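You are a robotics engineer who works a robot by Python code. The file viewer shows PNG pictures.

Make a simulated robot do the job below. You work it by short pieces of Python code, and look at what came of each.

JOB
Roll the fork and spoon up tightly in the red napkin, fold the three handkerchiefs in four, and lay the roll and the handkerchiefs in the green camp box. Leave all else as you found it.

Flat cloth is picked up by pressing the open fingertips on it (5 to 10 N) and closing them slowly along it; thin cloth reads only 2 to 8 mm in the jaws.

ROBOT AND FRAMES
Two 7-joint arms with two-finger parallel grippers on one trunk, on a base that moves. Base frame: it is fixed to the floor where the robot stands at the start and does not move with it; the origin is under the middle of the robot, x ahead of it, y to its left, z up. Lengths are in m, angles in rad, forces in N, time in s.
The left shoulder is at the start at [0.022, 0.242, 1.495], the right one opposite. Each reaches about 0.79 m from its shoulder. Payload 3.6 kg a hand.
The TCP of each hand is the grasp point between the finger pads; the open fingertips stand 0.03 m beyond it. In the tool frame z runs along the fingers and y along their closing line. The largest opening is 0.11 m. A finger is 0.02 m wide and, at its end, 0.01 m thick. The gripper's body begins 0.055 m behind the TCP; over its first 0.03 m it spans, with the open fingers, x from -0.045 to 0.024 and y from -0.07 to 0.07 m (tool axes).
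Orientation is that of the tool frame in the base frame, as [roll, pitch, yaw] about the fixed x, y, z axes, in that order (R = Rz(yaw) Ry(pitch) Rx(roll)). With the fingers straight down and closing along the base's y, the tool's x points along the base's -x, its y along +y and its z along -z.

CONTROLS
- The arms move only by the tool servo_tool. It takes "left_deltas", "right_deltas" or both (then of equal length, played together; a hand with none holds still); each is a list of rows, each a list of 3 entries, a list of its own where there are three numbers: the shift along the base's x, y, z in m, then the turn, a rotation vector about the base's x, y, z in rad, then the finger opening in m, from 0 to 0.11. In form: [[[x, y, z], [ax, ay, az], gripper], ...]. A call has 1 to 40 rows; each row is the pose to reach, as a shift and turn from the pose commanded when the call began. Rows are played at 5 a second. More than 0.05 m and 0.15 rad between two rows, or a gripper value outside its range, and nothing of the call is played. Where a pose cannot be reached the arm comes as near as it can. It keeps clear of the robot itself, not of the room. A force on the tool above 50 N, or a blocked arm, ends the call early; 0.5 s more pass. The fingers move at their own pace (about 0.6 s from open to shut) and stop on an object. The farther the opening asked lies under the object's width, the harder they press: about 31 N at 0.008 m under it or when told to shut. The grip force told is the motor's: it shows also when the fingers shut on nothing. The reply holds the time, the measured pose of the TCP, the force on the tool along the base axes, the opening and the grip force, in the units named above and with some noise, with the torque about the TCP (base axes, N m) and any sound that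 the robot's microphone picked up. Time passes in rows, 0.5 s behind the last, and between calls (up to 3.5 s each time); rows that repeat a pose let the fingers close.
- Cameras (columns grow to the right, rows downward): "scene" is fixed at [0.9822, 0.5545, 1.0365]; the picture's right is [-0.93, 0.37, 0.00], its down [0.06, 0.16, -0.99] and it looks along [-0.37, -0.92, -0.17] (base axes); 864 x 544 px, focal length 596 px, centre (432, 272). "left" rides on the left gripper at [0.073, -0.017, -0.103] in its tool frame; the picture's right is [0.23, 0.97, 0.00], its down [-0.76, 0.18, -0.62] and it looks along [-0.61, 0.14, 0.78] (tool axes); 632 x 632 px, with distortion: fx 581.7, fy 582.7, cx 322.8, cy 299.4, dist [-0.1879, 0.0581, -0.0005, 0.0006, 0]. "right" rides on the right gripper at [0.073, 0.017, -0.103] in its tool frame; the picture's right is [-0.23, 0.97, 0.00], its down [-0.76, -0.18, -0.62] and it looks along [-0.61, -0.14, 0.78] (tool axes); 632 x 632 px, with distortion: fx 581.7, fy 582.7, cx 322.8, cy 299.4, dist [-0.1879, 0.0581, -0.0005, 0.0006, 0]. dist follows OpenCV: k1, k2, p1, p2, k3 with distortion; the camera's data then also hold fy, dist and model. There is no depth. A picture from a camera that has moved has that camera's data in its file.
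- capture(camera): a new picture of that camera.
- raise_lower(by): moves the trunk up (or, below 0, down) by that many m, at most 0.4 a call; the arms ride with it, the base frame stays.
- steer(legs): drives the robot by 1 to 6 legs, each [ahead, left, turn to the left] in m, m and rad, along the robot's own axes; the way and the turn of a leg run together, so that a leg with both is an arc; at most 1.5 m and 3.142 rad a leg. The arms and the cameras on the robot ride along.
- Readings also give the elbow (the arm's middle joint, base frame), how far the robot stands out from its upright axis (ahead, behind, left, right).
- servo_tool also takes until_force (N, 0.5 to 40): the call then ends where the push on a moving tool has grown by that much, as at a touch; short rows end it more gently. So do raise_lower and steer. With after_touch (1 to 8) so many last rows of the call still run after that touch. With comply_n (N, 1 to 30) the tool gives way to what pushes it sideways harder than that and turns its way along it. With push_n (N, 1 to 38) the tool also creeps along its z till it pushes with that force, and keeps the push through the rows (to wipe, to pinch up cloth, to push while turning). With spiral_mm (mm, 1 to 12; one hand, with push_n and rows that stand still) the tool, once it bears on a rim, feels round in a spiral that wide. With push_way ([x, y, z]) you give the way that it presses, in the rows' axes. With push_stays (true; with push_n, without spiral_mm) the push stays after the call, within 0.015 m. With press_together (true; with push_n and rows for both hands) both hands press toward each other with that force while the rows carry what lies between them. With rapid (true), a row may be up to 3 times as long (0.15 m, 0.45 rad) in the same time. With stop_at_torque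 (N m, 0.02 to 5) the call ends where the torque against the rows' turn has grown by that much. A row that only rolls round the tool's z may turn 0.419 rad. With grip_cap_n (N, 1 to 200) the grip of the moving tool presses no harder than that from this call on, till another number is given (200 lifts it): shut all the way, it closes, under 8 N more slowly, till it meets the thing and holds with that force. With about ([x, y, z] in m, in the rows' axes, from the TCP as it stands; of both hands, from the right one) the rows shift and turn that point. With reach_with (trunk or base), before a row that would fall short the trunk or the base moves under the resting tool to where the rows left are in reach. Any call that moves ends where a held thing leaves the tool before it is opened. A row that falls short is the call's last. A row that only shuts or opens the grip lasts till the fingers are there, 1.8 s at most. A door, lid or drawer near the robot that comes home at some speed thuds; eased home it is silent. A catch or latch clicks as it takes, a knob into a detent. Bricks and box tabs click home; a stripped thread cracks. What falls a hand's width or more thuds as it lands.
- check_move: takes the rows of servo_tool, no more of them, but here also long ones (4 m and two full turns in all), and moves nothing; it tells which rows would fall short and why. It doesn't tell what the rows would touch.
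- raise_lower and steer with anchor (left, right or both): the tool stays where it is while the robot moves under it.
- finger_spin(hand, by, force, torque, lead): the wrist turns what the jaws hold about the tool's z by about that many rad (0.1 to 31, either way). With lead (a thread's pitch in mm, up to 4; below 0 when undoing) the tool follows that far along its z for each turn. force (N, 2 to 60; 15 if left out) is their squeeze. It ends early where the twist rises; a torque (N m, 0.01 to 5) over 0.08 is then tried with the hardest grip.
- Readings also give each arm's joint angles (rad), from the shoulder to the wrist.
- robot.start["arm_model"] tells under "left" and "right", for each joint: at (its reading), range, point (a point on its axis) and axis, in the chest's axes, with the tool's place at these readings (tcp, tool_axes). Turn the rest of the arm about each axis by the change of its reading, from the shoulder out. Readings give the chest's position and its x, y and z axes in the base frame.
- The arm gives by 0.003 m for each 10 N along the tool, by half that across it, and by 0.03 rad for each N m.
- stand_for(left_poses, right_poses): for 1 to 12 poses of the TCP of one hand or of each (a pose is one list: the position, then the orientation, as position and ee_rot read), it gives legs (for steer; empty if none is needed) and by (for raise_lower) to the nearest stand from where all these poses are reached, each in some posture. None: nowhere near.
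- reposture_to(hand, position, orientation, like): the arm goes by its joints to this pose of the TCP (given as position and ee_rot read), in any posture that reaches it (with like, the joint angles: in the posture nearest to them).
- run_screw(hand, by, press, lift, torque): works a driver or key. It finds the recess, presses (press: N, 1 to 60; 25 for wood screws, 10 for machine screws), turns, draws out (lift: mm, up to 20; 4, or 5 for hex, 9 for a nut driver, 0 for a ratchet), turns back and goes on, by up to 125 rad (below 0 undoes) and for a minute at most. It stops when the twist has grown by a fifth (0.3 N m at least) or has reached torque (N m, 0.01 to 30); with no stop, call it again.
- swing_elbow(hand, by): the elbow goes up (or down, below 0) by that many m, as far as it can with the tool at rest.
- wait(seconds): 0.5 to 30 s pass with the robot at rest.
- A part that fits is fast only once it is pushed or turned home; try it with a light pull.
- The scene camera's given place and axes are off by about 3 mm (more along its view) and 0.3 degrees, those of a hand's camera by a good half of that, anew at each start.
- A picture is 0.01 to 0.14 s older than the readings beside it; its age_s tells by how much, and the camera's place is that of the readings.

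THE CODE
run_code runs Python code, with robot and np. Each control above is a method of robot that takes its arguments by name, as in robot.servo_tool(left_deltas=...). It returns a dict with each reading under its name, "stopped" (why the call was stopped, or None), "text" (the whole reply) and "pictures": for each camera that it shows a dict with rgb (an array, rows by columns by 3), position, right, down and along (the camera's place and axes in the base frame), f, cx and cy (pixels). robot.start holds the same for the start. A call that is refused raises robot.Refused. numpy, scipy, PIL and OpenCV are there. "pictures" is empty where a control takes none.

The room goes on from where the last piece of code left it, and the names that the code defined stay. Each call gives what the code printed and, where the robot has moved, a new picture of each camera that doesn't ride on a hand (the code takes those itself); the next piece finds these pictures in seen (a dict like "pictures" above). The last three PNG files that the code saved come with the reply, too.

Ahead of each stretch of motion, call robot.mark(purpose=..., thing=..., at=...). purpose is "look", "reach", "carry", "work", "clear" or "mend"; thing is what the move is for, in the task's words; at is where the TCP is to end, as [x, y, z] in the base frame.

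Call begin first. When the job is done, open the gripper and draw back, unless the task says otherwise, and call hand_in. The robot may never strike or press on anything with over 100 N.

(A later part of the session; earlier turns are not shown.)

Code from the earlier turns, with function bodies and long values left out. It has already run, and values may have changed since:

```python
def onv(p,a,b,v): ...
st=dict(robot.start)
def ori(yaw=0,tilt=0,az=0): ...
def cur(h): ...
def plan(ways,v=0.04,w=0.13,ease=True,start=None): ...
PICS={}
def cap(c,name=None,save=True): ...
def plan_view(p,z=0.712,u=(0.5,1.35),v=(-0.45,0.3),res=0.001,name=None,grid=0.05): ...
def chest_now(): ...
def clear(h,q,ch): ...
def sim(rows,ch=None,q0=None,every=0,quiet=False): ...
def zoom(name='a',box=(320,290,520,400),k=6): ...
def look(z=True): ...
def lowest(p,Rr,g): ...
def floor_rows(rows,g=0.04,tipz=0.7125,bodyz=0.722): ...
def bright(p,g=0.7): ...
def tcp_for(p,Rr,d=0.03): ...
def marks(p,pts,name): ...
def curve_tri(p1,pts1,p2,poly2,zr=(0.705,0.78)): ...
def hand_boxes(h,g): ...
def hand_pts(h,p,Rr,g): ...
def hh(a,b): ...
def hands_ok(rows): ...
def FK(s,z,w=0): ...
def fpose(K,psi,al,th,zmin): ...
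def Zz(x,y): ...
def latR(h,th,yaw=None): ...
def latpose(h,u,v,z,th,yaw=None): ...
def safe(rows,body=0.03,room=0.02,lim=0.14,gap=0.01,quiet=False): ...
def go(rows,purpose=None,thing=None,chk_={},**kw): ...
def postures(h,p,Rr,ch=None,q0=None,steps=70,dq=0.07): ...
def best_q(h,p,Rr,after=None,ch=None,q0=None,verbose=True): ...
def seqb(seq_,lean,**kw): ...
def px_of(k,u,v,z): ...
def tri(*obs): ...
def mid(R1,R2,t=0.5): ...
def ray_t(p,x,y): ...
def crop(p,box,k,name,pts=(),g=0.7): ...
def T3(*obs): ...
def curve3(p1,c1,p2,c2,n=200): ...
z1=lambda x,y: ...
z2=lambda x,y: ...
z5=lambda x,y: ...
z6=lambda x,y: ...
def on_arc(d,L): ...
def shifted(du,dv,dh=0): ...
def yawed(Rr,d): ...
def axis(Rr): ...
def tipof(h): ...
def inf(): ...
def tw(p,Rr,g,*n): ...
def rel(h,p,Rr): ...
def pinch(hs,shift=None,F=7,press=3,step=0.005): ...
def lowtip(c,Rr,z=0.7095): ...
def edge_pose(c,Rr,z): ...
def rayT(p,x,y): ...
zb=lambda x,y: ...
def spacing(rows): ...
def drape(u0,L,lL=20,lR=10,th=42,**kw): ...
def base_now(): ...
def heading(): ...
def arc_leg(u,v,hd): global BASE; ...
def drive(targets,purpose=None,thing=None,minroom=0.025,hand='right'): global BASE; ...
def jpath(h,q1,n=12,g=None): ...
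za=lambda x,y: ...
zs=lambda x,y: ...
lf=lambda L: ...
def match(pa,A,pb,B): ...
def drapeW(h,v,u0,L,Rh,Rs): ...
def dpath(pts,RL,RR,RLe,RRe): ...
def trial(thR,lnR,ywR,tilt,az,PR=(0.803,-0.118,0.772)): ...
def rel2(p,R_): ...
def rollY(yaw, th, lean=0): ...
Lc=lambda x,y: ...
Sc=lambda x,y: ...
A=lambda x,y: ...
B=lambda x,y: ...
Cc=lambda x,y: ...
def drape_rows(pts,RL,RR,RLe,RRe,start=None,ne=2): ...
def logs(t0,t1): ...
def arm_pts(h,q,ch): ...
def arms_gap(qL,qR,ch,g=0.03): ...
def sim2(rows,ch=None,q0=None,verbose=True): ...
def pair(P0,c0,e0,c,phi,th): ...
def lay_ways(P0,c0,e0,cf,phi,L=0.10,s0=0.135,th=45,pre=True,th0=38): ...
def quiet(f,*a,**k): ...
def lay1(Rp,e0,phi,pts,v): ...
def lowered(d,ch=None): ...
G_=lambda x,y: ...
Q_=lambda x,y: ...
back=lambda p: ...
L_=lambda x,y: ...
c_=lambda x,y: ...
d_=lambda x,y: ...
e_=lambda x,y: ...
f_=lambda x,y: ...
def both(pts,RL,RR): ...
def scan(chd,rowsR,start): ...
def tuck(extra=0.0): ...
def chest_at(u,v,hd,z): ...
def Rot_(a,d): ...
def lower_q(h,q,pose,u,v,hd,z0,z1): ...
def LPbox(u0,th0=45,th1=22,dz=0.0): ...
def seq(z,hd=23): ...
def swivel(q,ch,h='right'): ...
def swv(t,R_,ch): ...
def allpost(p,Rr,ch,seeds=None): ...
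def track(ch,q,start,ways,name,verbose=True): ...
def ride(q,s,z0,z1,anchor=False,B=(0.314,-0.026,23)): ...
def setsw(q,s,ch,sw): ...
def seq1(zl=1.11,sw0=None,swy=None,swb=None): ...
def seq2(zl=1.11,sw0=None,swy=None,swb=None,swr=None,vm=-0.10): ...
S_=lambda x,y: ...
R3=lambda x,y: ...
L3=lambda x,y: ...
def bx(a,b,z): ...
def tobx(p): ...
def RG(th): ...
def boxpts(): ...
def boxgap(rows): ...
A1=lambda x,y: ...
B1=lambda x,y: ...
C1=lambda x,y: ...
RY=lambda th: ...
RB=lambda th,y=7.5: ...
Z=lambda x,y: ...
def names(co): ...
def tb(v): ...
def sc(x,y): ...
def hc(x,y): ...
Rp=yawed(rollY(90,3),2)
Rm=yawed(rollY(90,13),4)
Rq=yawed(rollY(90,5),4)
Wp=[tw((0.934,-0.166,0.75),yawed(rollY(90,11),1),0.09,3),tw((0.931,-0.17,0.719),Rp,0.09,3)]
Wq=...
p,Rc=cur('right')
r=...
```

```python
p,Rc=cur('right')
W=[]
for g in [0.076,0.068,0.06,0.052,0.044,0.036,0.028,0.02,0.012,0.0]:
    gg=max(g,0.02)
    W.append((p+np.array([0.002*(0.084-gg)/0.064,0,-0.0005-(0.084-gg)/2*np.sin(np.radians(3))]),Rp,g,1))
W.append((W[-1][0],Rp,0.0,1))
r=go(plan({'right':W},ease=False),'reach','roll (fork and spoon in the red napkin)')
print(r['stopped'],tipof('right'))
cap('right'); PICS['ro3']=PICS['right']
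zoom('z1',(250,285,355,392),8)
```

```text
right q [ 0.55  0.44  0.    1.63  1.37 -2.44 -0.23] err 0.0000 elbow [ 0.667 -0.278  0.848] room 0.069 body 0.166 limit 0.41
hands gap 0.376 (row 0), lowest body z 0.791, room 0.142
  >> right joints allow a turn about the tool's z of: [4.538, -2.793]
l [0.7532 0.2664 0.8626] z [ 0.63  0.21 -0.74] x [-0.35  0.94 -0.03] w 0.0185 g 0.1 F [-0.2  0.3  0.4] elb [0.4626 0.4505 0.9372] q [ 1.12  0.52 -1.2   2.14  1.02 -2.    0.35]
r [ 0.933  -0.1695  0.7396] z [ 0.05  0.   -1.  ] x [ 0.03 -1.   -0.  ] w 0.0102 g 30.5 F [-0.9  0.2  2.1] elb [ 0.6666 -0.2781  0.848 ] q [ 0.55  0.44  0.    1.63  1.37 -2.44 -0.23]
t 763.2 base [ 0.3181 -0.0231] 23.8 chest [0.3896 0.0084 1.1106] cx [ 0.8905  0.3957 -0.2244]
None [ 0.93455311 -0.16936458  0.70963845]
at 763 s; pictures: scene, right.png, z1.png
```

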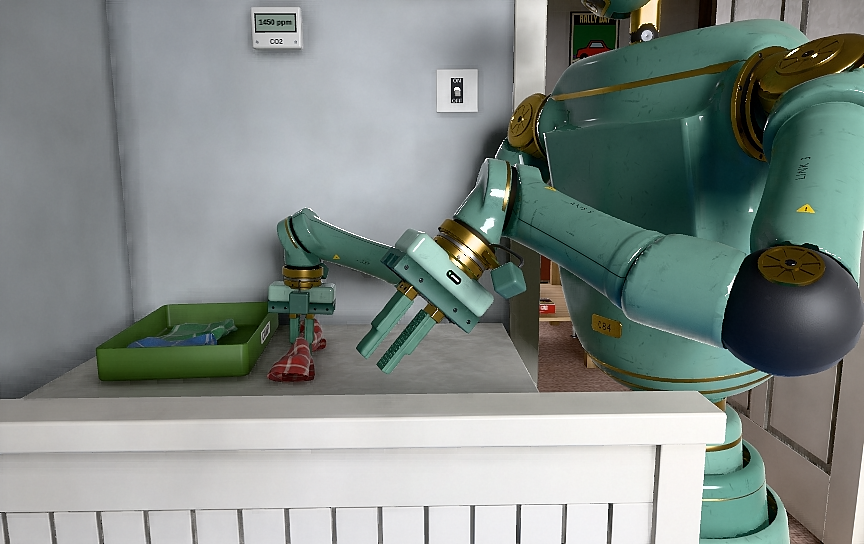

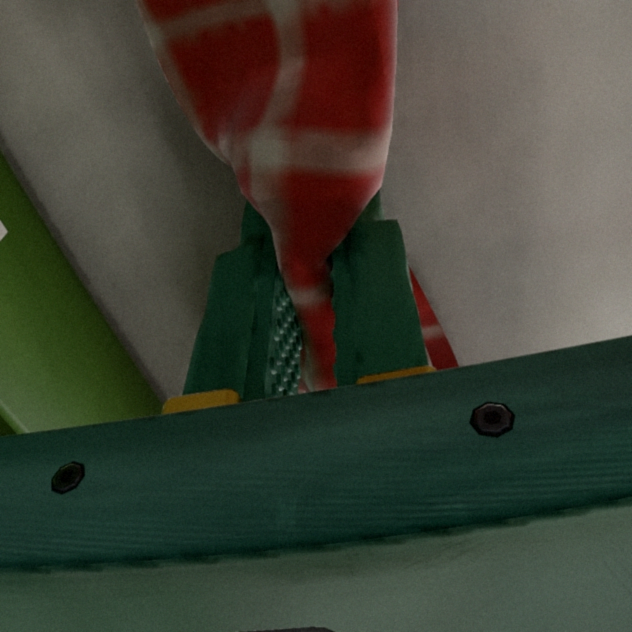

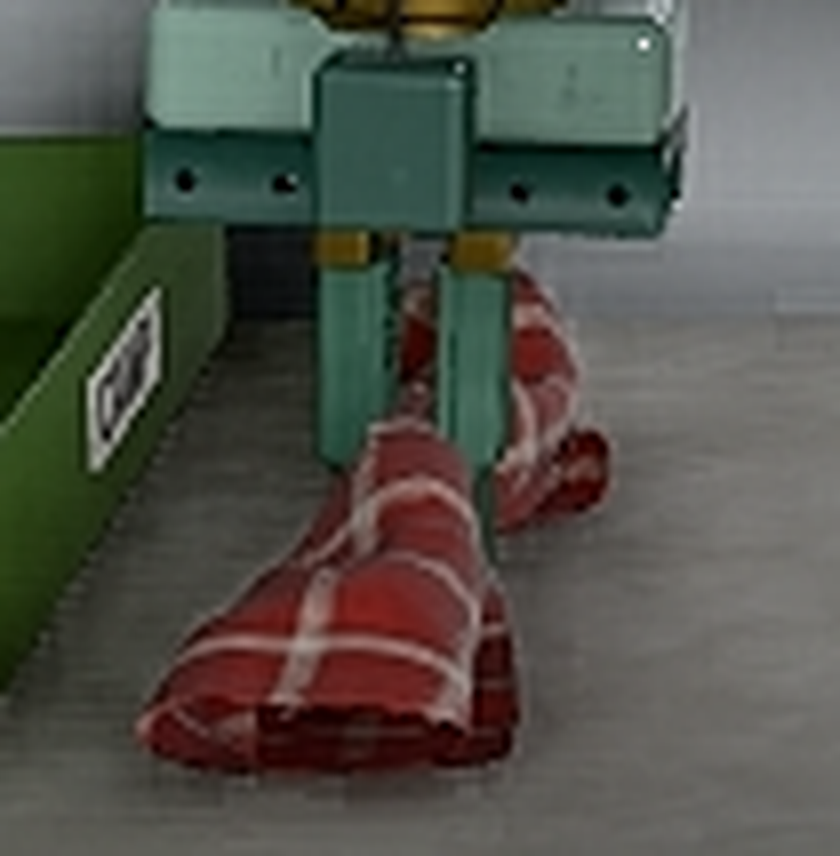

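```python
W=[tw((0.937,-0.172,0.74),yawed(rollY(90,5),2),0.0,3),tw((0.948,-0.19,0.785),yawed(rollY(90,11),3),0.0,4),tw((0.965,-0.21,0.80),Rm,0.0,3)]
r=go(plan({'right':W}),'carry','roll (fork and spoon in the red napkin)')
print(r['stopped'],tipof('right'))
```

```text
right q [ 0.59  0.55  0.11  1.79  1.54 -2.59 -0.19] err 0.0002 elbow [ 0.683 -0.307  0.869] room 0.041 body 0.168 limit 0.25
hands gap 0.376 (row 0), lowest body z 0.800, room 0.099
  >> right joints allow a turn about the tool's z of: [4.887, -2.793]
l [0.7535 0.2662 0.8625] z [ 0.63  0.21 -0.74] x [-0.35  0.94 -0.03] w 0.0185 g 0.1 F [ 0.3  0.6 -0.1] elb [0.4626 0.4504 0.936 ] q [ 1.12  0.52 -1.2   2.14  1.02 -2.    0.35]
r [ 0.9579 -0.2106  0.8292] z [ 0.23  0.01 -0.97] x [ 0.07 -1.    0.  ] w 0.0066 g 19.4 F [-0.3  0.3 -0.7] elb [ 0.6858 -0.3383  0.8879] q [ 0.58  0.68  0.01  1.8   1.57 -2.44 -0.18]
t 765.7 base [ 0.3182 -0.0231] 23.8 chest [0.3901 0.0083 1.1103] cx [ 0.8904  0.3957 -0.225 ]
None [ 0.96468868 -0.21012117  0.79998047]
at 766 s; pictures: scene
```

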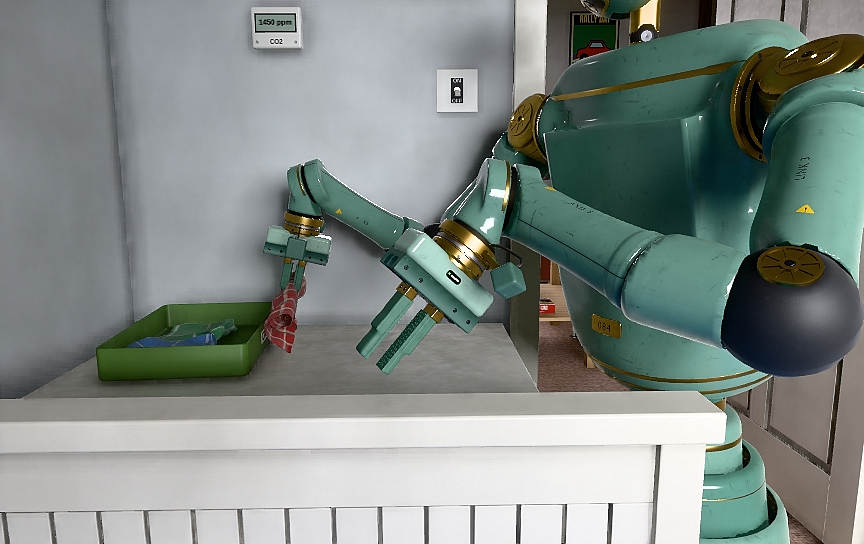

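```python
cap('right'); PICS['ro4']=PICS['right']
zoom('z1',(215,250,345,380),7); PICS['ro4s']=PICS['sz']
```

```text
at 767 s; pictures: right.png, z1.png
```

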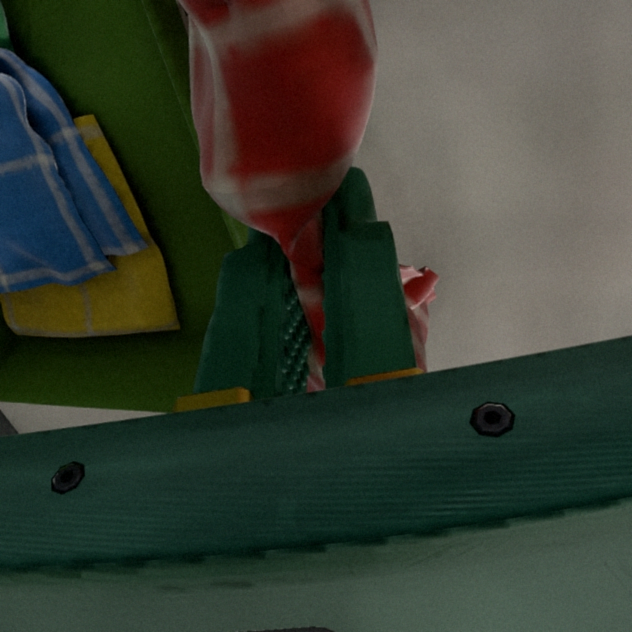

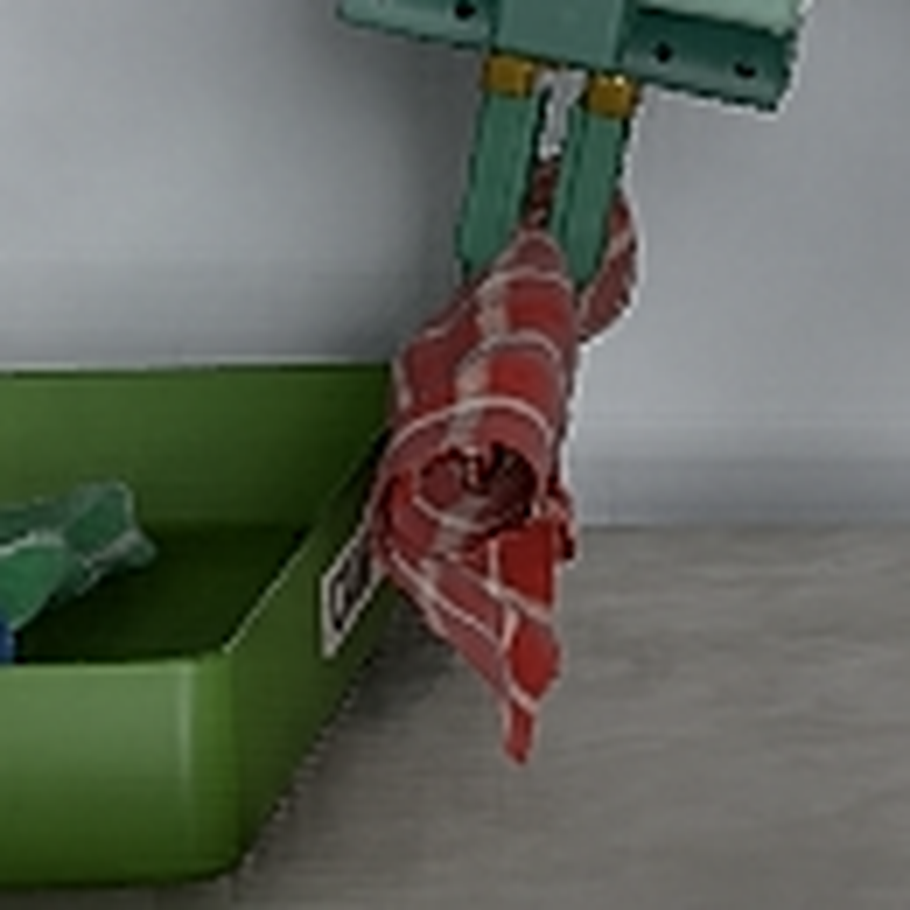

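```python
S=PICS['ro4s']
def sc(x,y): return (215+x/7,250+y/7)
print('tail corner',np.round(onv(S,*sc(520,762),-0.10),3),'left end',np.round(onv(S,*sc(470,470),-0.085),3),'right top',np.round(onv(S,*sc(615,200),-0.32),3))
print(clear('right',np.array(st['right_joint angles']),chest_now()))
W=[tw((1.0,-0.218,0.80),yawed(rollY(90,16),4),0.0,3),tw((1.055,-0.226,0.792),Rm,0.0,5)]
rows=plan({'right':W})
print(safe(rows,room=0.0),boxgap(rows))
o=sim(rows,every=1)
```

```text
tail corner [ 0.943 -0.1    0.725] left end [ 0.948 -0.085  0.801] right top [ 0.958 -0.32   0.822]
(np.float64(0.010329962815472493), np.float64(0.20188857813890804))
right q [ 0.86  0.61 -0.04  1.32  1.26 -2.18 -0.6 ] err 0.0000 elbow [ 0.738 -0.295  0.916] room 0.016 body 0.199 limit 0.46
hands gap 0.422 (row 0), lowest body z 0.858, room 0.083
box gap 0.034 row 5 of 8
True 0.03383175033813138
    0 [ 0.6   0.66  0.02  1.76  1.51 -2.4  -0.25] 0.0 [ 0.69  -0.332  0.887] 0.016 0.2
    1 [ 0.62  0.64  0.03  1.72  1.45 -2.36 -0.31] 0.0 [ 0.693 -0.327  0.887] 0.021 0.2
    2 [ 0.64  0.63  0.04  1.68  1.4  -2.32 -0.37] 0.0 [ 0.697 -0.322  0.888] 0.026 0.199
    3 [ 0.68  0.63  0.02  1.61  1.38 -2.3  -0.41] 0.0 [ 0.706 -0.317  0.893] 0.031 0.2
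    4 [ 0.72  0.62  0.01  1.55  1.35 -2.28 -0.45] 0.0 [ 0.714 -0.312  0.898] 0.036 0.201
    5 [ 0.77  0.62 -0.    1.47  1.33 -2.25 -0.5 ] 0.0 [ 0.722 -0.306  0.903] 0.042 0.202
    6 [ 0.81  0.61 -0.02  1.4   1.3  -2.22 -0.55] 0.0 [ 0.73  -0.3    0.909] 0.048 0.203
    7 [ 0.86  0.61 -0.04  1.32  1.26 -2.18 -0.6 ] 0.0 [ 0.738 -0.295  0.916] 0.053 0.204
right q [ 0.86  0.61 -0.04  1.32  1.26 -2.18 -0.6 ] err 0.0000 elbow [ 0.738 -0.295  0.916] room 0.016 body 0.199 limit 0.46
at 767 s; pictures: none, as the robot has not moved
```

```python
r=go(rows,'carry','roll (fork and spoon in the red napkin)',chk_={'room':0.01})
print(r['stopped'],tipof('right'))
```

```text
right q [ 0.86  0.61 -0.04  1.32  1.26 -2.18 -0.6 ] err 0.0000 elbow [ 0.738 -0.295  0.916] room 0.016 body 0.199 limit 0.46
hands gap 0.422 (row 0), lowest body z 0.858, room 0.083
  >> right joints allow a turn about the tool's z of: [5.061, -2.443]
l [0.7535 0.2661 0.8626] z [ 0.63  0.21 -0.74] x [-0.35  0.94 -0.03] w 0.0185 g 0.0 F [-0.   0.4  0. ] elb [0.4627 0.4507 0.937 ] q [ 1.12  0.52 -1.2   2.14  1.02 -2.    0.35]
r [ 1.0475 -0.2267  0.8209] z [ 0.23  0.02 -0.97] x [ 0.07 -1.   -0.  ] w 0.0066 g 19.8 F [-0.3  0.2 -0.8] elb [ 0.7366 -0.2967  0.916 ] q [ 0.85  0.61 -0.04  1.33  1.27 -2.17 -0.6 ]
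t 768.7 base [ 0.3182 -0.0231] 23.8 chest [0.3899 0.0082 1.1106] cx [ 0.8905  0.3957 -0.2246]
None [ 1.05441798 -0.22606331  0.7917082 ]
at 769 s; pictures: scene
```

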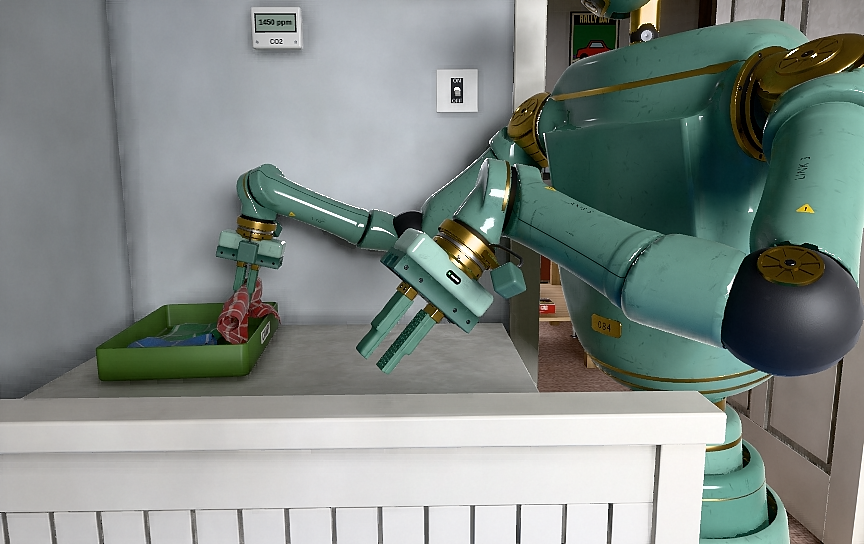

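```python
cap('right'); PICS['ro5']=PICS['right']
zoom('z1',(170,250,310,385),7); PICS['ro5s']=PICS['sz']
```

```text
at 769 s; pictures: right.png, z1.png
```

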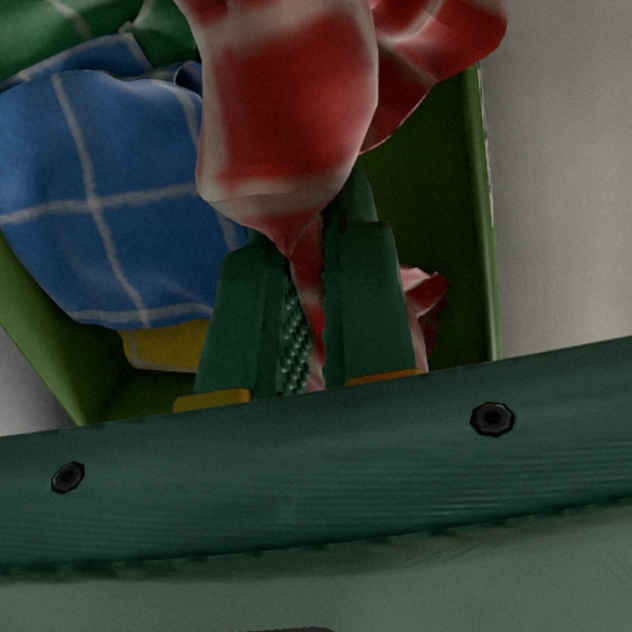

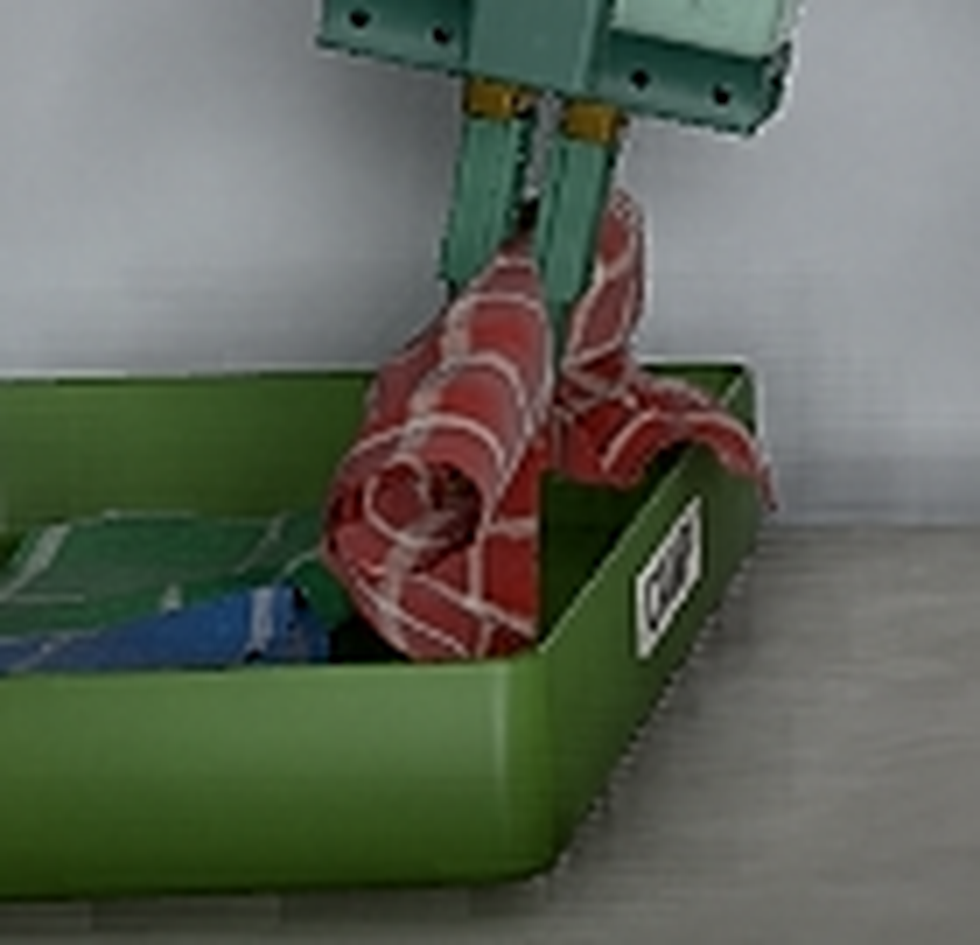

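```python
Rq=yawed(rollY(90,4),4)
W=[tw((1.047,-0.228,0.778),yawed(rollY(90,11),4),0.0,2),tw((1.05,-0.229,0.752),yawed(rollY(90,7),4),0.0,4),tw((1.056,-0.229,0.728),Rq,0.0,4)]
rows=plan({'right':W}); print(boxgap(rows))
r=go(rows,'carry','roll (fork and spoon in the red napkin)')
print(r['stopped'],tipof('right'))
cap('right'); PICS['ro6']=PICS['right']
zoom('z1',(170,270,310,385),7); PICS['ro6s']=PICS['sz']
```

```text
box gap 0.019 row 6 of 10
0.019062190667790472
right q [ 0.96  0.56 -0.12  0.96  1.17 -2.03 -0.77] err 0.0002 elbow [ 0.755 -0.272  0.929] room 0.051 body 0.202 limit 0.68
hands gap 0.469 (row 0), lowest body z 0.808, room 0.081
  >> right joints allow a turn about the tool's z of: [4.538, -2.269]
l [0.7537 0.2663 0.8624] z [ 0.63  0.21 -0.74] x [-0.35  0.94 -0.03] w 0.0185 g 0.1 F [-0.   0.6  0.2] elb [0.4627 0.4507 0.937 ] q [ 1.12  0.52 -1.2   2.14  1.02 -2.    0.35]
r [ 1.0549 -0.229   0.7579] z [ 0.06  0.   -1.  ] x [ 0.07 -1.    0.  ] w 0.0066 g 19.4 F [-0.4  0.  -0.5] elb [ 0.7568 -0.271   0.9317] q [ 0.98  0.56 -0.13  0.95  1.17 -2.03 -0.77]
t 771.6 base [ 0.3182 -0.0231] 23.8 chest [0.3902 0.0084 1.1106] cx [ 0.8904  0.3957 -0.2248]
None [ 1.05677113 -0.22896236  0.72795899]
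at 772 s; pictures: scene, right.png, z1.png
```

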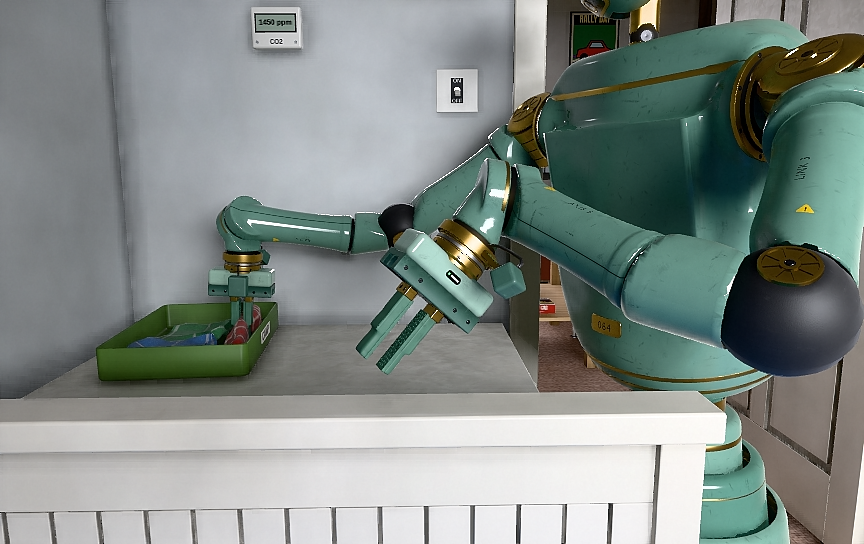

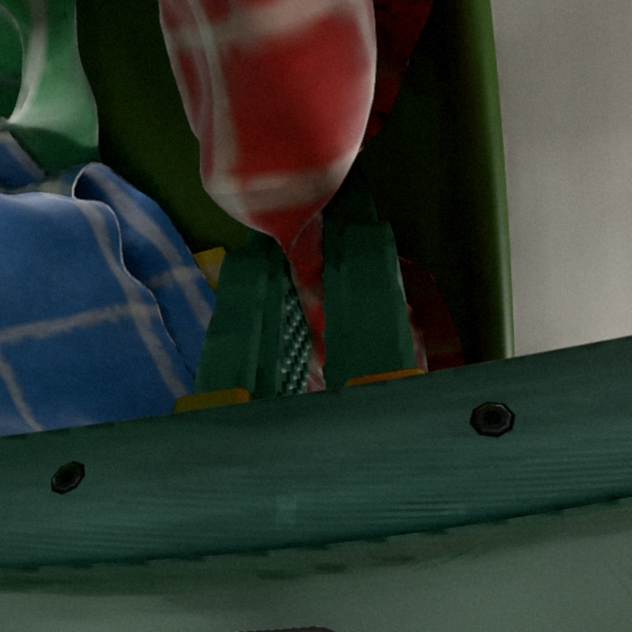

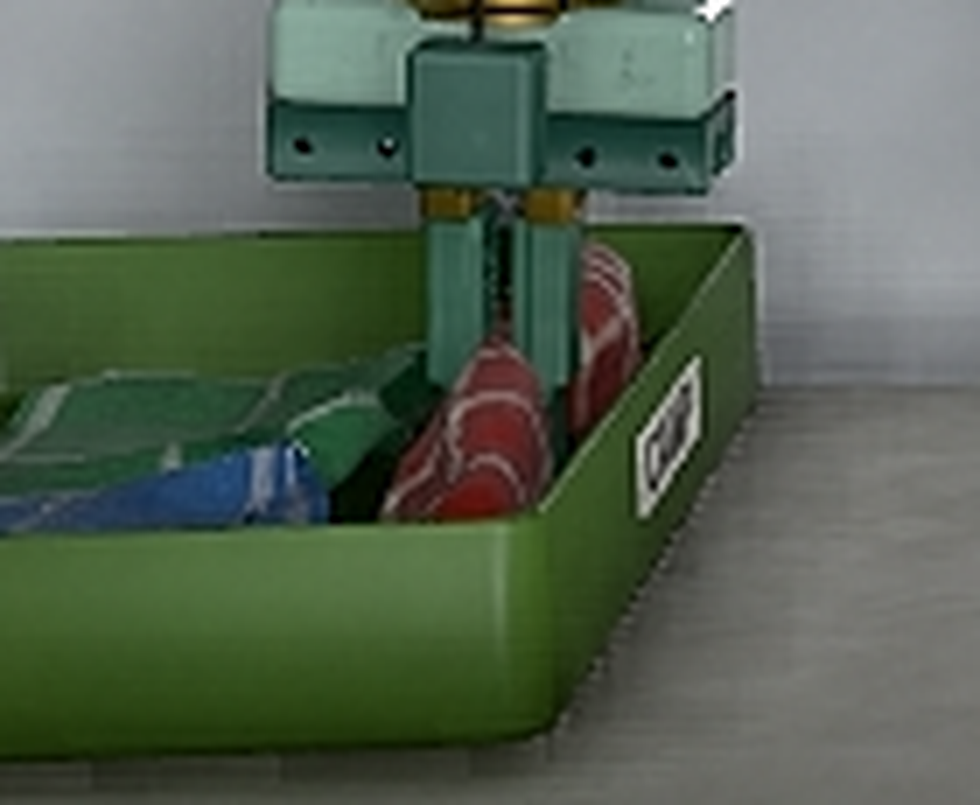

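```python
W=[tw((1.055,-0.229,0.710),Rq,0.0,5)]
rows=plan({'right':W},ease=False); print(boxgap(rows))
r=go(rows,'carry','roll (fork and spoon in the red napkin)',until_force=2.5)
print(r['stopped'],tipof('right'))
```

```text
box gap 0.020 row 4 of 5
0.020189527215659336
right q [ 0.95  0.56 -0.14  0.93  1.14 -1.95 -0.81] err 0.0000 elbow [ 0.753 -0.272  0.926] room 0.076 body 0.201 limit 0.85
hands gap 0.483 (row 4), lowest body z 0.790, room 0.082
  >> right joints allow a turn about the tool's z of: [4.712, -2.269]
  >> stopped in row 5 (right hand): the force on the tool changed by as much as was asked; the commanded pose now lies on the row's line, as far along as the tool got
l [0.7534 0.2663 0.8625] z [ 0.63  0.21 -0.74] x [-0.35  0.94 -0.03] w 0.0185 g 0.0 F [0.1 0.4 0.2] elb [0.4627 0.4507 0.937 ] q [ 1.12  0.52 -1.2   2.14  1.02 -2.    0.35]
r [ 1.0532 -0.229   0.7478] z [ 0.07  0.   -1.  ] x [ 0.07 -1.    0.  ] w 0.0066 g 19.3 F [-0.4  0.1 -0.4] elb [ 0.7541 -0.2722  0.928 ] q [ 0.96  0.56 -0.14  0.94  1.15 -1.99 -0.79]
t 773.0 base [ 0.3181 -0.0231] 23.8 chest [0.3899 0.0083 1.1106] cx [ 0.8905  0.3957 -0.2245]
stopped in row 5 (right hand): the force on the tool changed by as much as was asked; the commanded pose now lies on the row's line, as far along as the tool got [ 1.05526926 -0.22891245  0.71787275]
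at 773 s; pictures: scene
```

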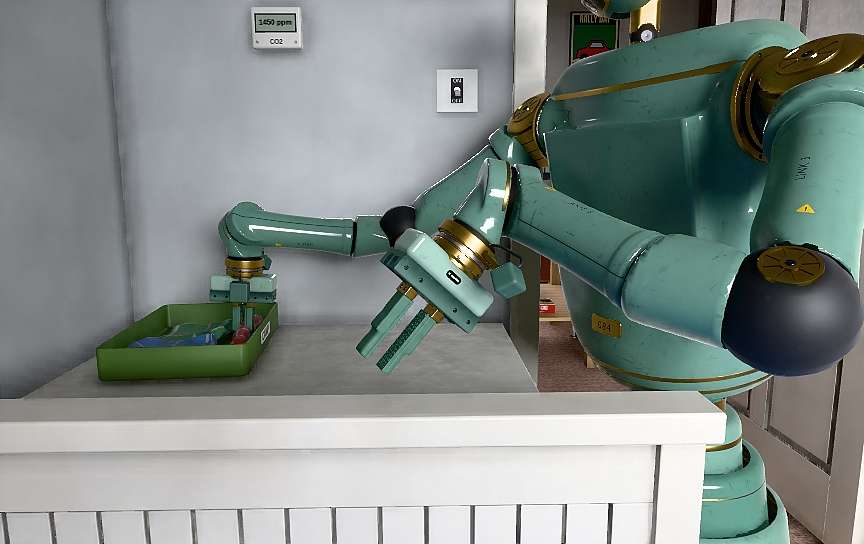

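```python
tip=tipof('right')
W=[tw(tip+np.array([0.0005,0,-0.0005]),Rq,0.014,1),tw(tip+np.array([0.001,0,-0.0005]),Rq,0.022,1),tw(tip+np.array([0.002,0,0]),Rq,0.031,1),tw(tip+np.array([0.003,0,0]),Rq,0.04,1),tw(tip+np.array([0.003,0,0.004]),Rq,0.04,1),
   tw((1.057,-0.229,0.755),Rq,0.04,4),tw((1.062,-0.229,0.795),yawed(rollY(90,12),4),0.045,3)]
rows=plan({'right':W}); print(boxgap(rows))
r=go(rows,'clear','roll (fork and spoon in the red napkin)')
print(r['stopped'],tipof('right'))
cap('right'); PICS['ro7']=PICS['right']
zoom('z1',(170,270,310,385),7); PICS['ro7s']=PICS['sz']
```

```text
box gap 0.007 row 4 of 12
0.007048695933429178
right q [ 0.91  0.61 -0.06  1.25  1.26 -2.18 -0.62] err 0.0002 elbow [ 0.746 -0.292  0.925] room 0.056 body 0.202 limit 0.68
hands gap 0.476 (row 11), lowest body z 0.797, room 0.080
  >> right joints allow a turn about the tool's z of: [4.887, -2.443]
l [0.7534 0.2663 0.8625] z [ 0.63  0.21 -0.74] x [-0.35  0.94 -0.03] w 0.0185 g 0.1 F [0.1 0.3 0.1] elb [0.4627 0.4507 0.937 ] q [ 1.12  0.52 -1.2   2.14  1.02 -2.    0.35]
r [ 1.0564 -0.2294  0.8242] z [ 0.21  0.01 -0.98] x [ 0.07 -1.    0.  ] w 0.0456 g 0.1 F [-0.2  0.2  0.1] elb [ 0.7464 -0.292   0.9259] q [ 0.91  0.61 -0.06  1.25  1.27 -2.18 -0.62]
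t 776.0 base [ 0.3182 -0.0231] 23.8 chest [0.39   0.0083 1.1106] cx [ 0.8905  0.3957 -0.2246]
None [ 1.06259181 -0.22892741  0.7948441 ]
at 776 s; pictures: scene, right.png, z1.png
```

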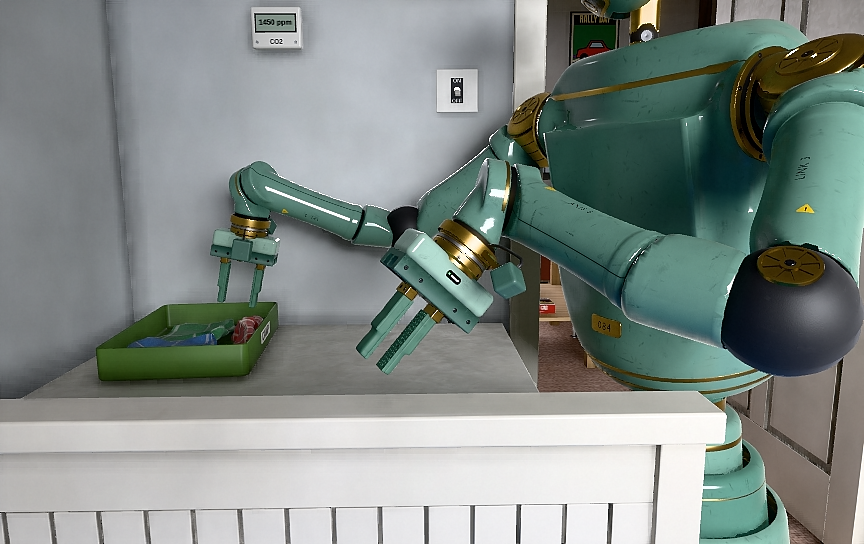

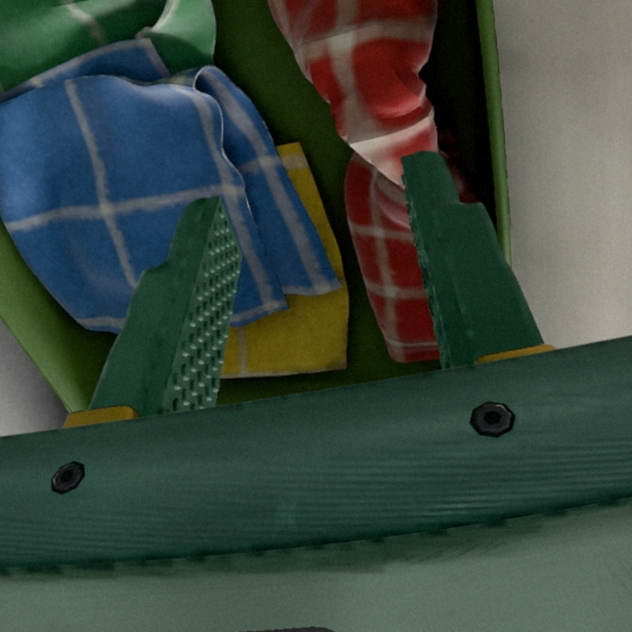

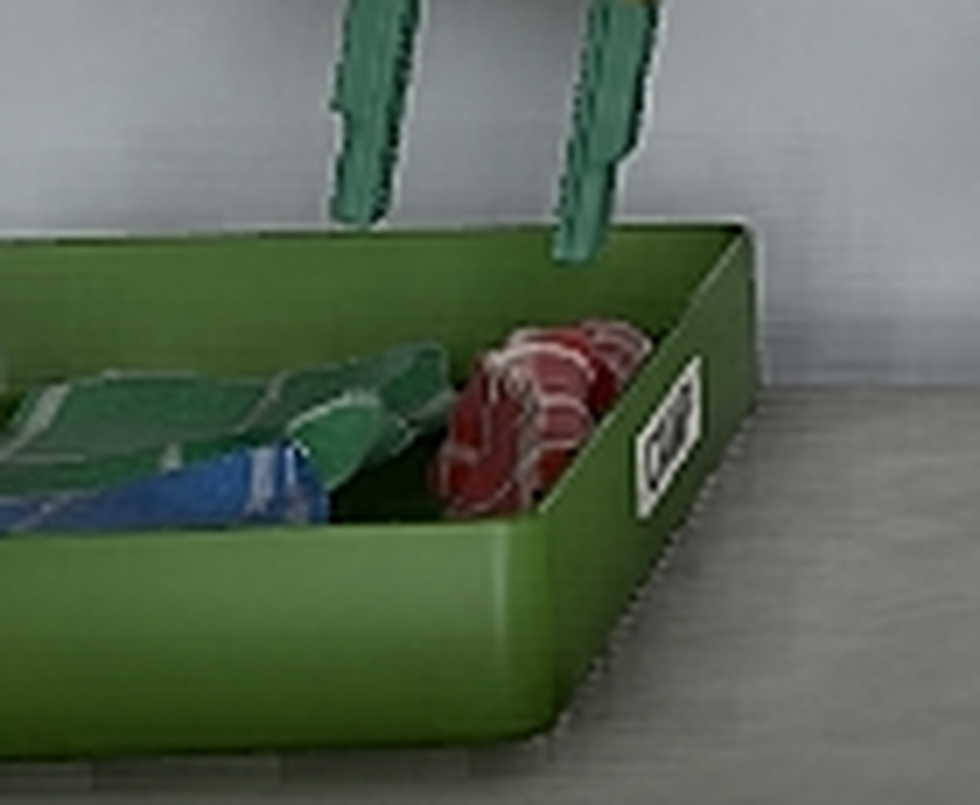

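```python
for w_ in ([tw((1.08,-0.215,0.85),ori(125,26,0),0.07,4),tw((1.085,-0.20,0.91),ori(168,32,0),0.09,6)],
           [tw((1.09,-0.20,0.85),ori(115,30,0),0.07,4),tw((1.09,-0.19,0.92),ori(165,34,0),0.09,7)],
           [tw((1.10,-0.21,0.85),ori(130,26,0),0.07,5),tw((1.10,-0.21,0.91),ori(170,28,0),0.09,6)],
           [tw((1.09,-0.20,0.85),ori(130,26,10),0.07,5),tw((1.09,-0.19,0.92),ori(170,28,-10),0.09,6)]):
    rows=plan({'right':w_}); print(safe(rows))
    p_,R_=w_[-1][0],w_[-1][1]
    c=p_+R_.apply([0.073,0.017,-0.103]); al=R_.apply([-0.61,-0.14,0.78]); rt=R_.apply([-0.23,0.97,0]); dn=R_.apply([-0.76,-0.18,-0.62])
    out=[]
    for a_,b_ in [(-0.112,0.155),(-0.112,-0.155),(0.112,0.155),(0.112,-0.155)]:
        d=np.array(bx(a_,b_,0.72))-c; x,y=d@rt/(d@al),d@dn/(d@al); k=1-0.1879*(x*x+y*y)+0.0581*(x*x+y*y)**2
        out.append((int(322.8+581.7*x*k),int(299.4+582.7*y*k)))
    print(out)
```

```text
right q [ 0.96  0.78 -0.24  1.59  1.28 -2.05 -1.72] err 0.0000 elbow [ 0.751 -0.331  0.957] room 0.017 body 0.208 limit 0.71
NOT SAFE right (np.float64(0.0), np.float64(0.017), np.float64(0.208), np.float64(0.71))
hands gap 0.436 (row 10), lowest body z 0.869, room 0.082
False
[(258, 395), (737, 188), (113, 84), (564, -176)]
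right q [ 0.99  0.78 -0.28  1.59  1.25 -2.02 -1.65] err 0.0000 elbow [ 0.755 -0.328  0.962] room 0.020 body 0.207 limit 0.73
hands gap 0.433 (row 10), lowest body z 0.869, room 0.089
True
[(298, 406), (768, 182), (149, 107), (578, -164)]
right q [ 1.06  0.77 -0.27  1.43  1.31 -2.07 -1.82] err 0.0000 elbow [ 0.764 -0.32   0.972] room 0.028 body 0.208 limit 0.72
hands gap 0.457 (row 11), lowest body z 0.867, room 0.084
True
[(237, 397), (709, 209), (90, 84), (557, -167)]
right q [ 1.1   0.71 -0.32  1.47  1.31 -2.23 -1.68] err 0.0000 elbow [ 0.772 -0.302  0.972] room 0.039 body 0.207 limit 0.63
hands gap 0.430 (row 11), lowest body z 0.867, room 0.083
True
[(240, 382), (691, 180), (85, 70), (540, -169)]
at 776 s; pictures: none, as the robot has not moved
```

```python
import itertools, io, contextlib
pts=np.array([bx(a_,b_,0.725) for a_,b_ in [(-0.112,0.135),(-0.112,-0.14),(-0.035,0.135),(-0.035,-0.14),(-0.112,0),(-0.112,-0.08)]])
def pix(p_,R_,X):
    c=p_+R_.apply([0.073,0.017,-0.103]); al=R_.apply([-0.61,-0.14,0.78]); rt=R_.apply([-0.23,0.97,0]); dn=R_.apply([-0.76,-0.18,-0.62])
    d=X-c; x,y=d@rt/(d@al),d@dn/(d@al); r2=x*x+y*y; k=1-0.1879*r2+0.0581*r2**2
    return 322.8+581.7*x*k,299.4+582.7*y*k
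res=[]
for u_,v_,z_,yw,tl,az in itertools.product((1.04,1.07,1.10,1.13),(-0.23,-0.2,-0.17),(0.9,0.93,0.96),(165,180,195),(24,30,36),(-30,-20,-10)):
    w_=tw((u_,v_,z_),ori(yw,tl,az),0.11)
    x,y=pix(w_[0],w_[1],pts)
    m=min(x.min()-0,632-x.max(),y.min(),(435-0.153*x-y).min())
    fing=((x>535)&(y>125))|((x<130)&(y>220))
    res.append((m-40*fing.sum(),u_,v_,z_,yw,tl,az))
res.sort(reverse=True)
n_=0
for c_ in res[:400]:
    if c_[3]>0.94: continue
    _,u_,v_,z_,yw,tl,az=c_
    w_=[tw(((u_+1.075)/2,(v_-0.215)/2,0.85),ori(130,24,az/3),0.08,5),tw((u_,v_,z_),ori(yw,tl,az),0.11,7)]
    with contextlib.redirect_stdout(io.StringIO()) as f_:
        ok=safe(plan({'right':w_}),room=0.03)
    print(np.round(c_,2),ok,f_.getvalue().split('\n')[0][-62:])
    n_+=1
    if n_>=12: break
```

```text
[ 5.575e+01  1.100e+00 -1.700e-01  9.300e-01  1.950e+02  2.400e+01
 -3.000e+01] True  elbow [ 0.798 -0.257  1.005] room 0.058 body 0.207 limit 0.46
[ 5.297e+01  1.070e+00 -1.700e-01  9.300e-01  1.950e+02  2.400e+01
 -3.000e+01] True  elbow [ 0.788 -0.272  0.989] room 0.050 body 0.207 limit 0.27
[ 5.208e+01  1.070e+00 -1.700e-01  9.300e-01  1.950e+02  3.000e+01
 -3.000e+01] True  elbow [ 0.783 -0.281  0.981] room 0.050 body 0.207 limit 0.34
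[ 4.63e+01  1.04e+00 -1.70e-01  9.30e-01  1.95e+02  3.00e+01 -3.00e+01] True  elbow [ 0.774 -0.294  0.971] room 0.044 body 0.207 limit 0.15
[ 43.11   1.07  -0.2    0.93 195.    24.   -20.  ] True  elbow [ 0.776 -0.305  0.984] room 0.039 body 0.207 limit 0.40
[ 4.079e+01  1.040e+00 -1.700e-01  9.300e-01  1.950e+02  3.000e+01
 -2.000e+01] True  elbow [ 0.766 -0.308  0.967] room 0.040 body 0.207 limit 0.31
[ 40.23   1.1   -0.2    0.93 195.    24.   -20.  ] True  elbow [ 0.788 -0.288  0.999] room 0.046 body 0.207 limit 0.54
[ 3.534e+01  1.070e+00 -1.700e-01  9.300e-01  1.950e+02  3.600e+01
 -3.000e+01] True  elbow [ 0.778 -0.289  0.976] room 0.050 body 0.207 limit 0.41
[ 32.01   1.07  -0.2    0.93 195.    30.   -20.  ] True  elbow [ 0.768 -0.317  0.977] room 0.031 body 0.207 limit 0.50
[ 3.156e+01  1.040e+00 -1.700e-01  9.300e-01  1.800e+02  3.600e+01
 -3.000e+01] True  elbow [ 0.767 -0.295  0.959] room 0.044 body 0.207 limit 0.20
[ 3.111e+01  1.040e+00 -1.700e-01  9.300e-01  1.950e+02  3.600e+01
 -3.000e+01] True  elbow [ 0.768 -0.299  0.964] room 0.044 body 0.207 limit 0.23
[ 30.59   1.07  -0.23   0.93 180.    24.   -20.  ] False  elbow [ 0.769 -0.321  0.983] room 0.027 body 0.208 limit 0.42
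at 776 s; pictures: none, as the robot has not moved
```

```python
w_=[tw((1.072,-0.195,0.85),ori(130,24,-10),0.08,5),tw((1.075,-0.17,0.93),ori(192,27,-30),0.11,7)]
r=go(plan({'right':w_}),'clear','green camp box',chk_={'room':0.03})
print(r['stopped'],tipof('right'))
```

```text
right q [ 1.21  0.64 -0.45  1.44  1.43 -2.53 -1.83] err 0.0000 elbow [ 0.787 -0.273  0.986] room 0.049 body 0.207 limit 0.33
hands gap 0.390 (row 14), lowest body z 0.869, room 0.087
  >> right joints allow a turn about the tool's z of: [6.283, -1.222]
l [0.7534 0.2662 0.8626] z [ 0.63  0.21 -0.74] x [-0.35  0.94 -0.03] w 0.0185 g 0.1 F [0.1 0.6 0.1] elb [0.4624 0.4507 0.9361] q [ 1.12  0.52 -1.2   2.14  1.02 -2.    0.35]
r [ 1.0635 -0.1634  0.957 ] z [ 0.39 -0.23 -0.89] x [0.91 0.25 0.34] w 0.1097 g 0.0 F [0.  0.8 0.3] elb [ 0.7867 -0.2738  0.9871] q [ 1.22  0.65 -0.46  1.44  1.44 -2.53 -1.82]
t 779.5 base [ 0.3181 -0.0231] 23.8 chest [0.3901 0.0083 1.1103] cx [ 0.8904  0.3957 -0.2249]
None [ 1.07526108 -0.1701974   0.93025954]
at 779 s; pictures: scene
```

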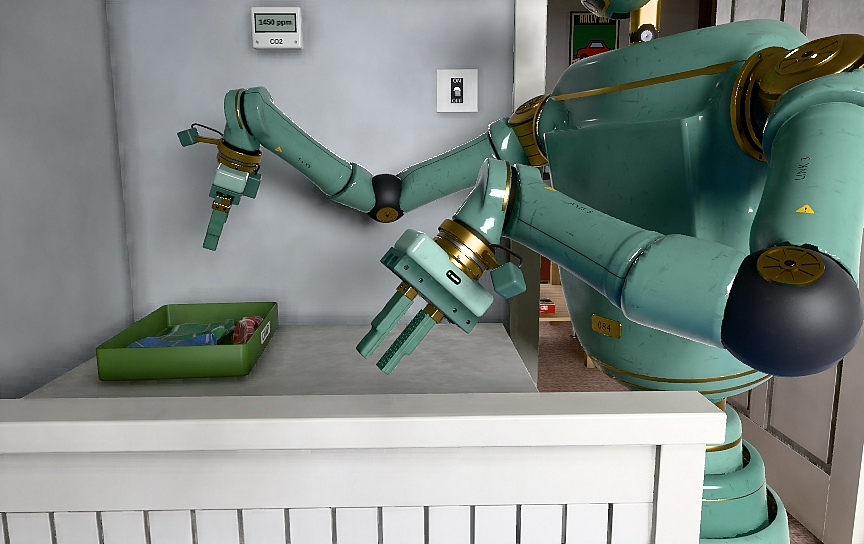

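```python
cap('right'); PICS['ro8']=PICS['right']
crop(PICS['ro8'],(0,0,632,440),2,'cr',g=0.65)
plan_view(PICS['ro8'],0.725,(0.97,1.28),(-0.42,-0.03),0.0004,'pv')
```

```text
at 779 s; pictures: right.png, cr.png, pv.png
```

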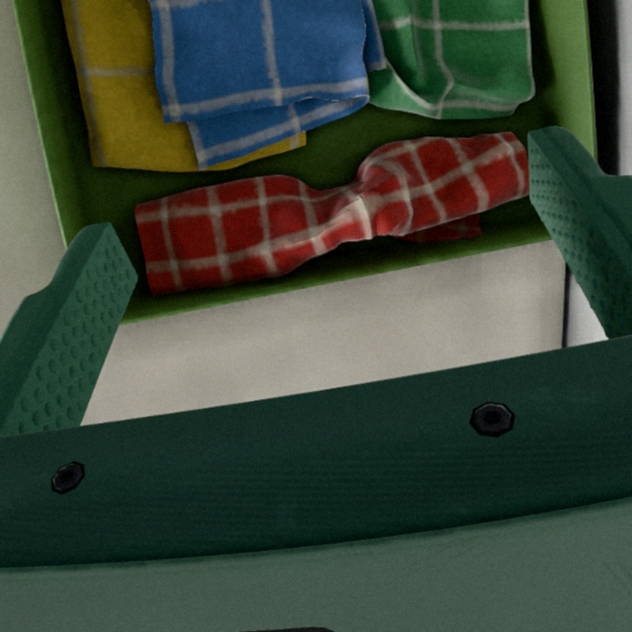

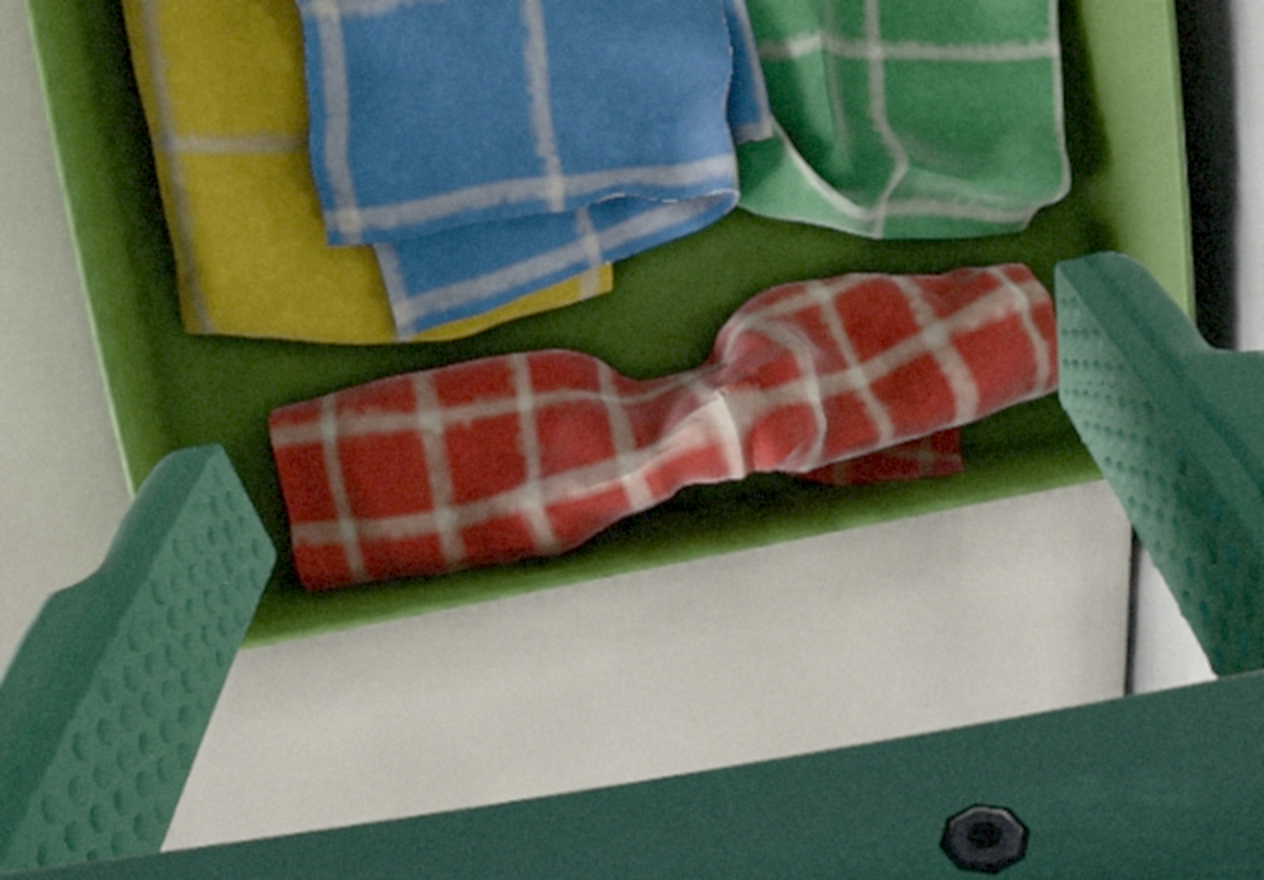

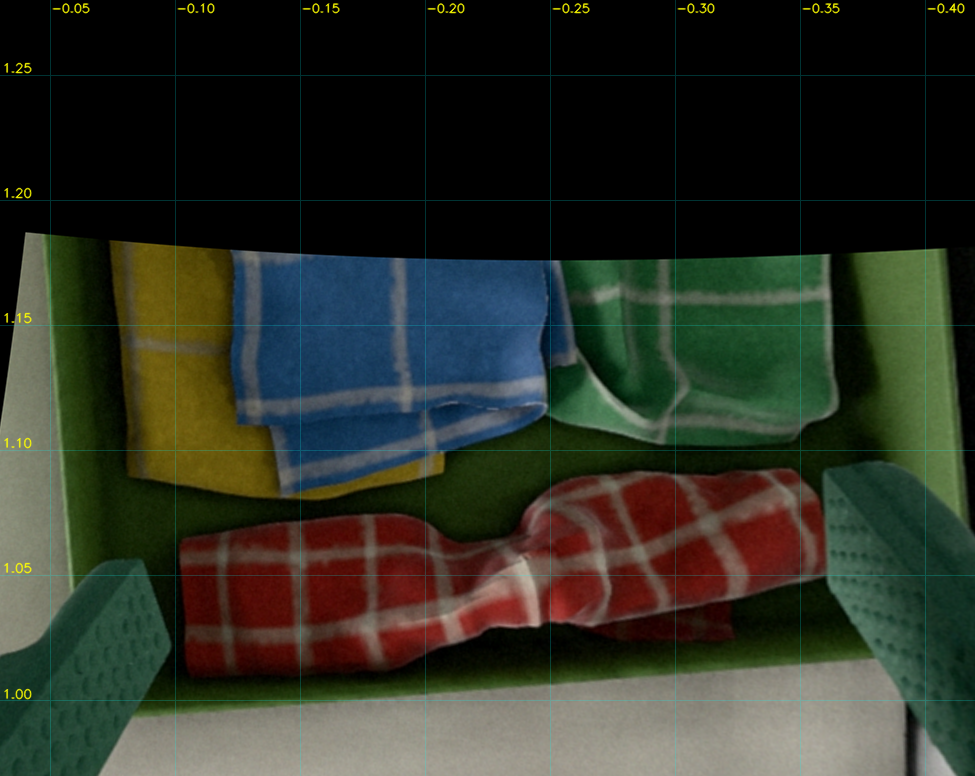

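```python
plan_view(PICS['gv_r'],0.718,(0.98,1.28),(-0.42,-0.10),0.0004,'pv_g')
plan_view(PICS['yc_r'],0.718,(0.98,1.28),(-0.42,-0.03),0.0004,'pv_y')
from PIL import Image
a0=robot.start['pictures']['scene']['rgb']
zoom('z1',(0,0,864,544),1)
Image.fromarray(np.vstack([np.asarray(a0),np.asarray(PICS['sz']['rgb'])]).astype(np.uint8)).save('z1.png')
```

```text
at 779 s; pictures: pv_g.png, pv_y.png, z1.png
```

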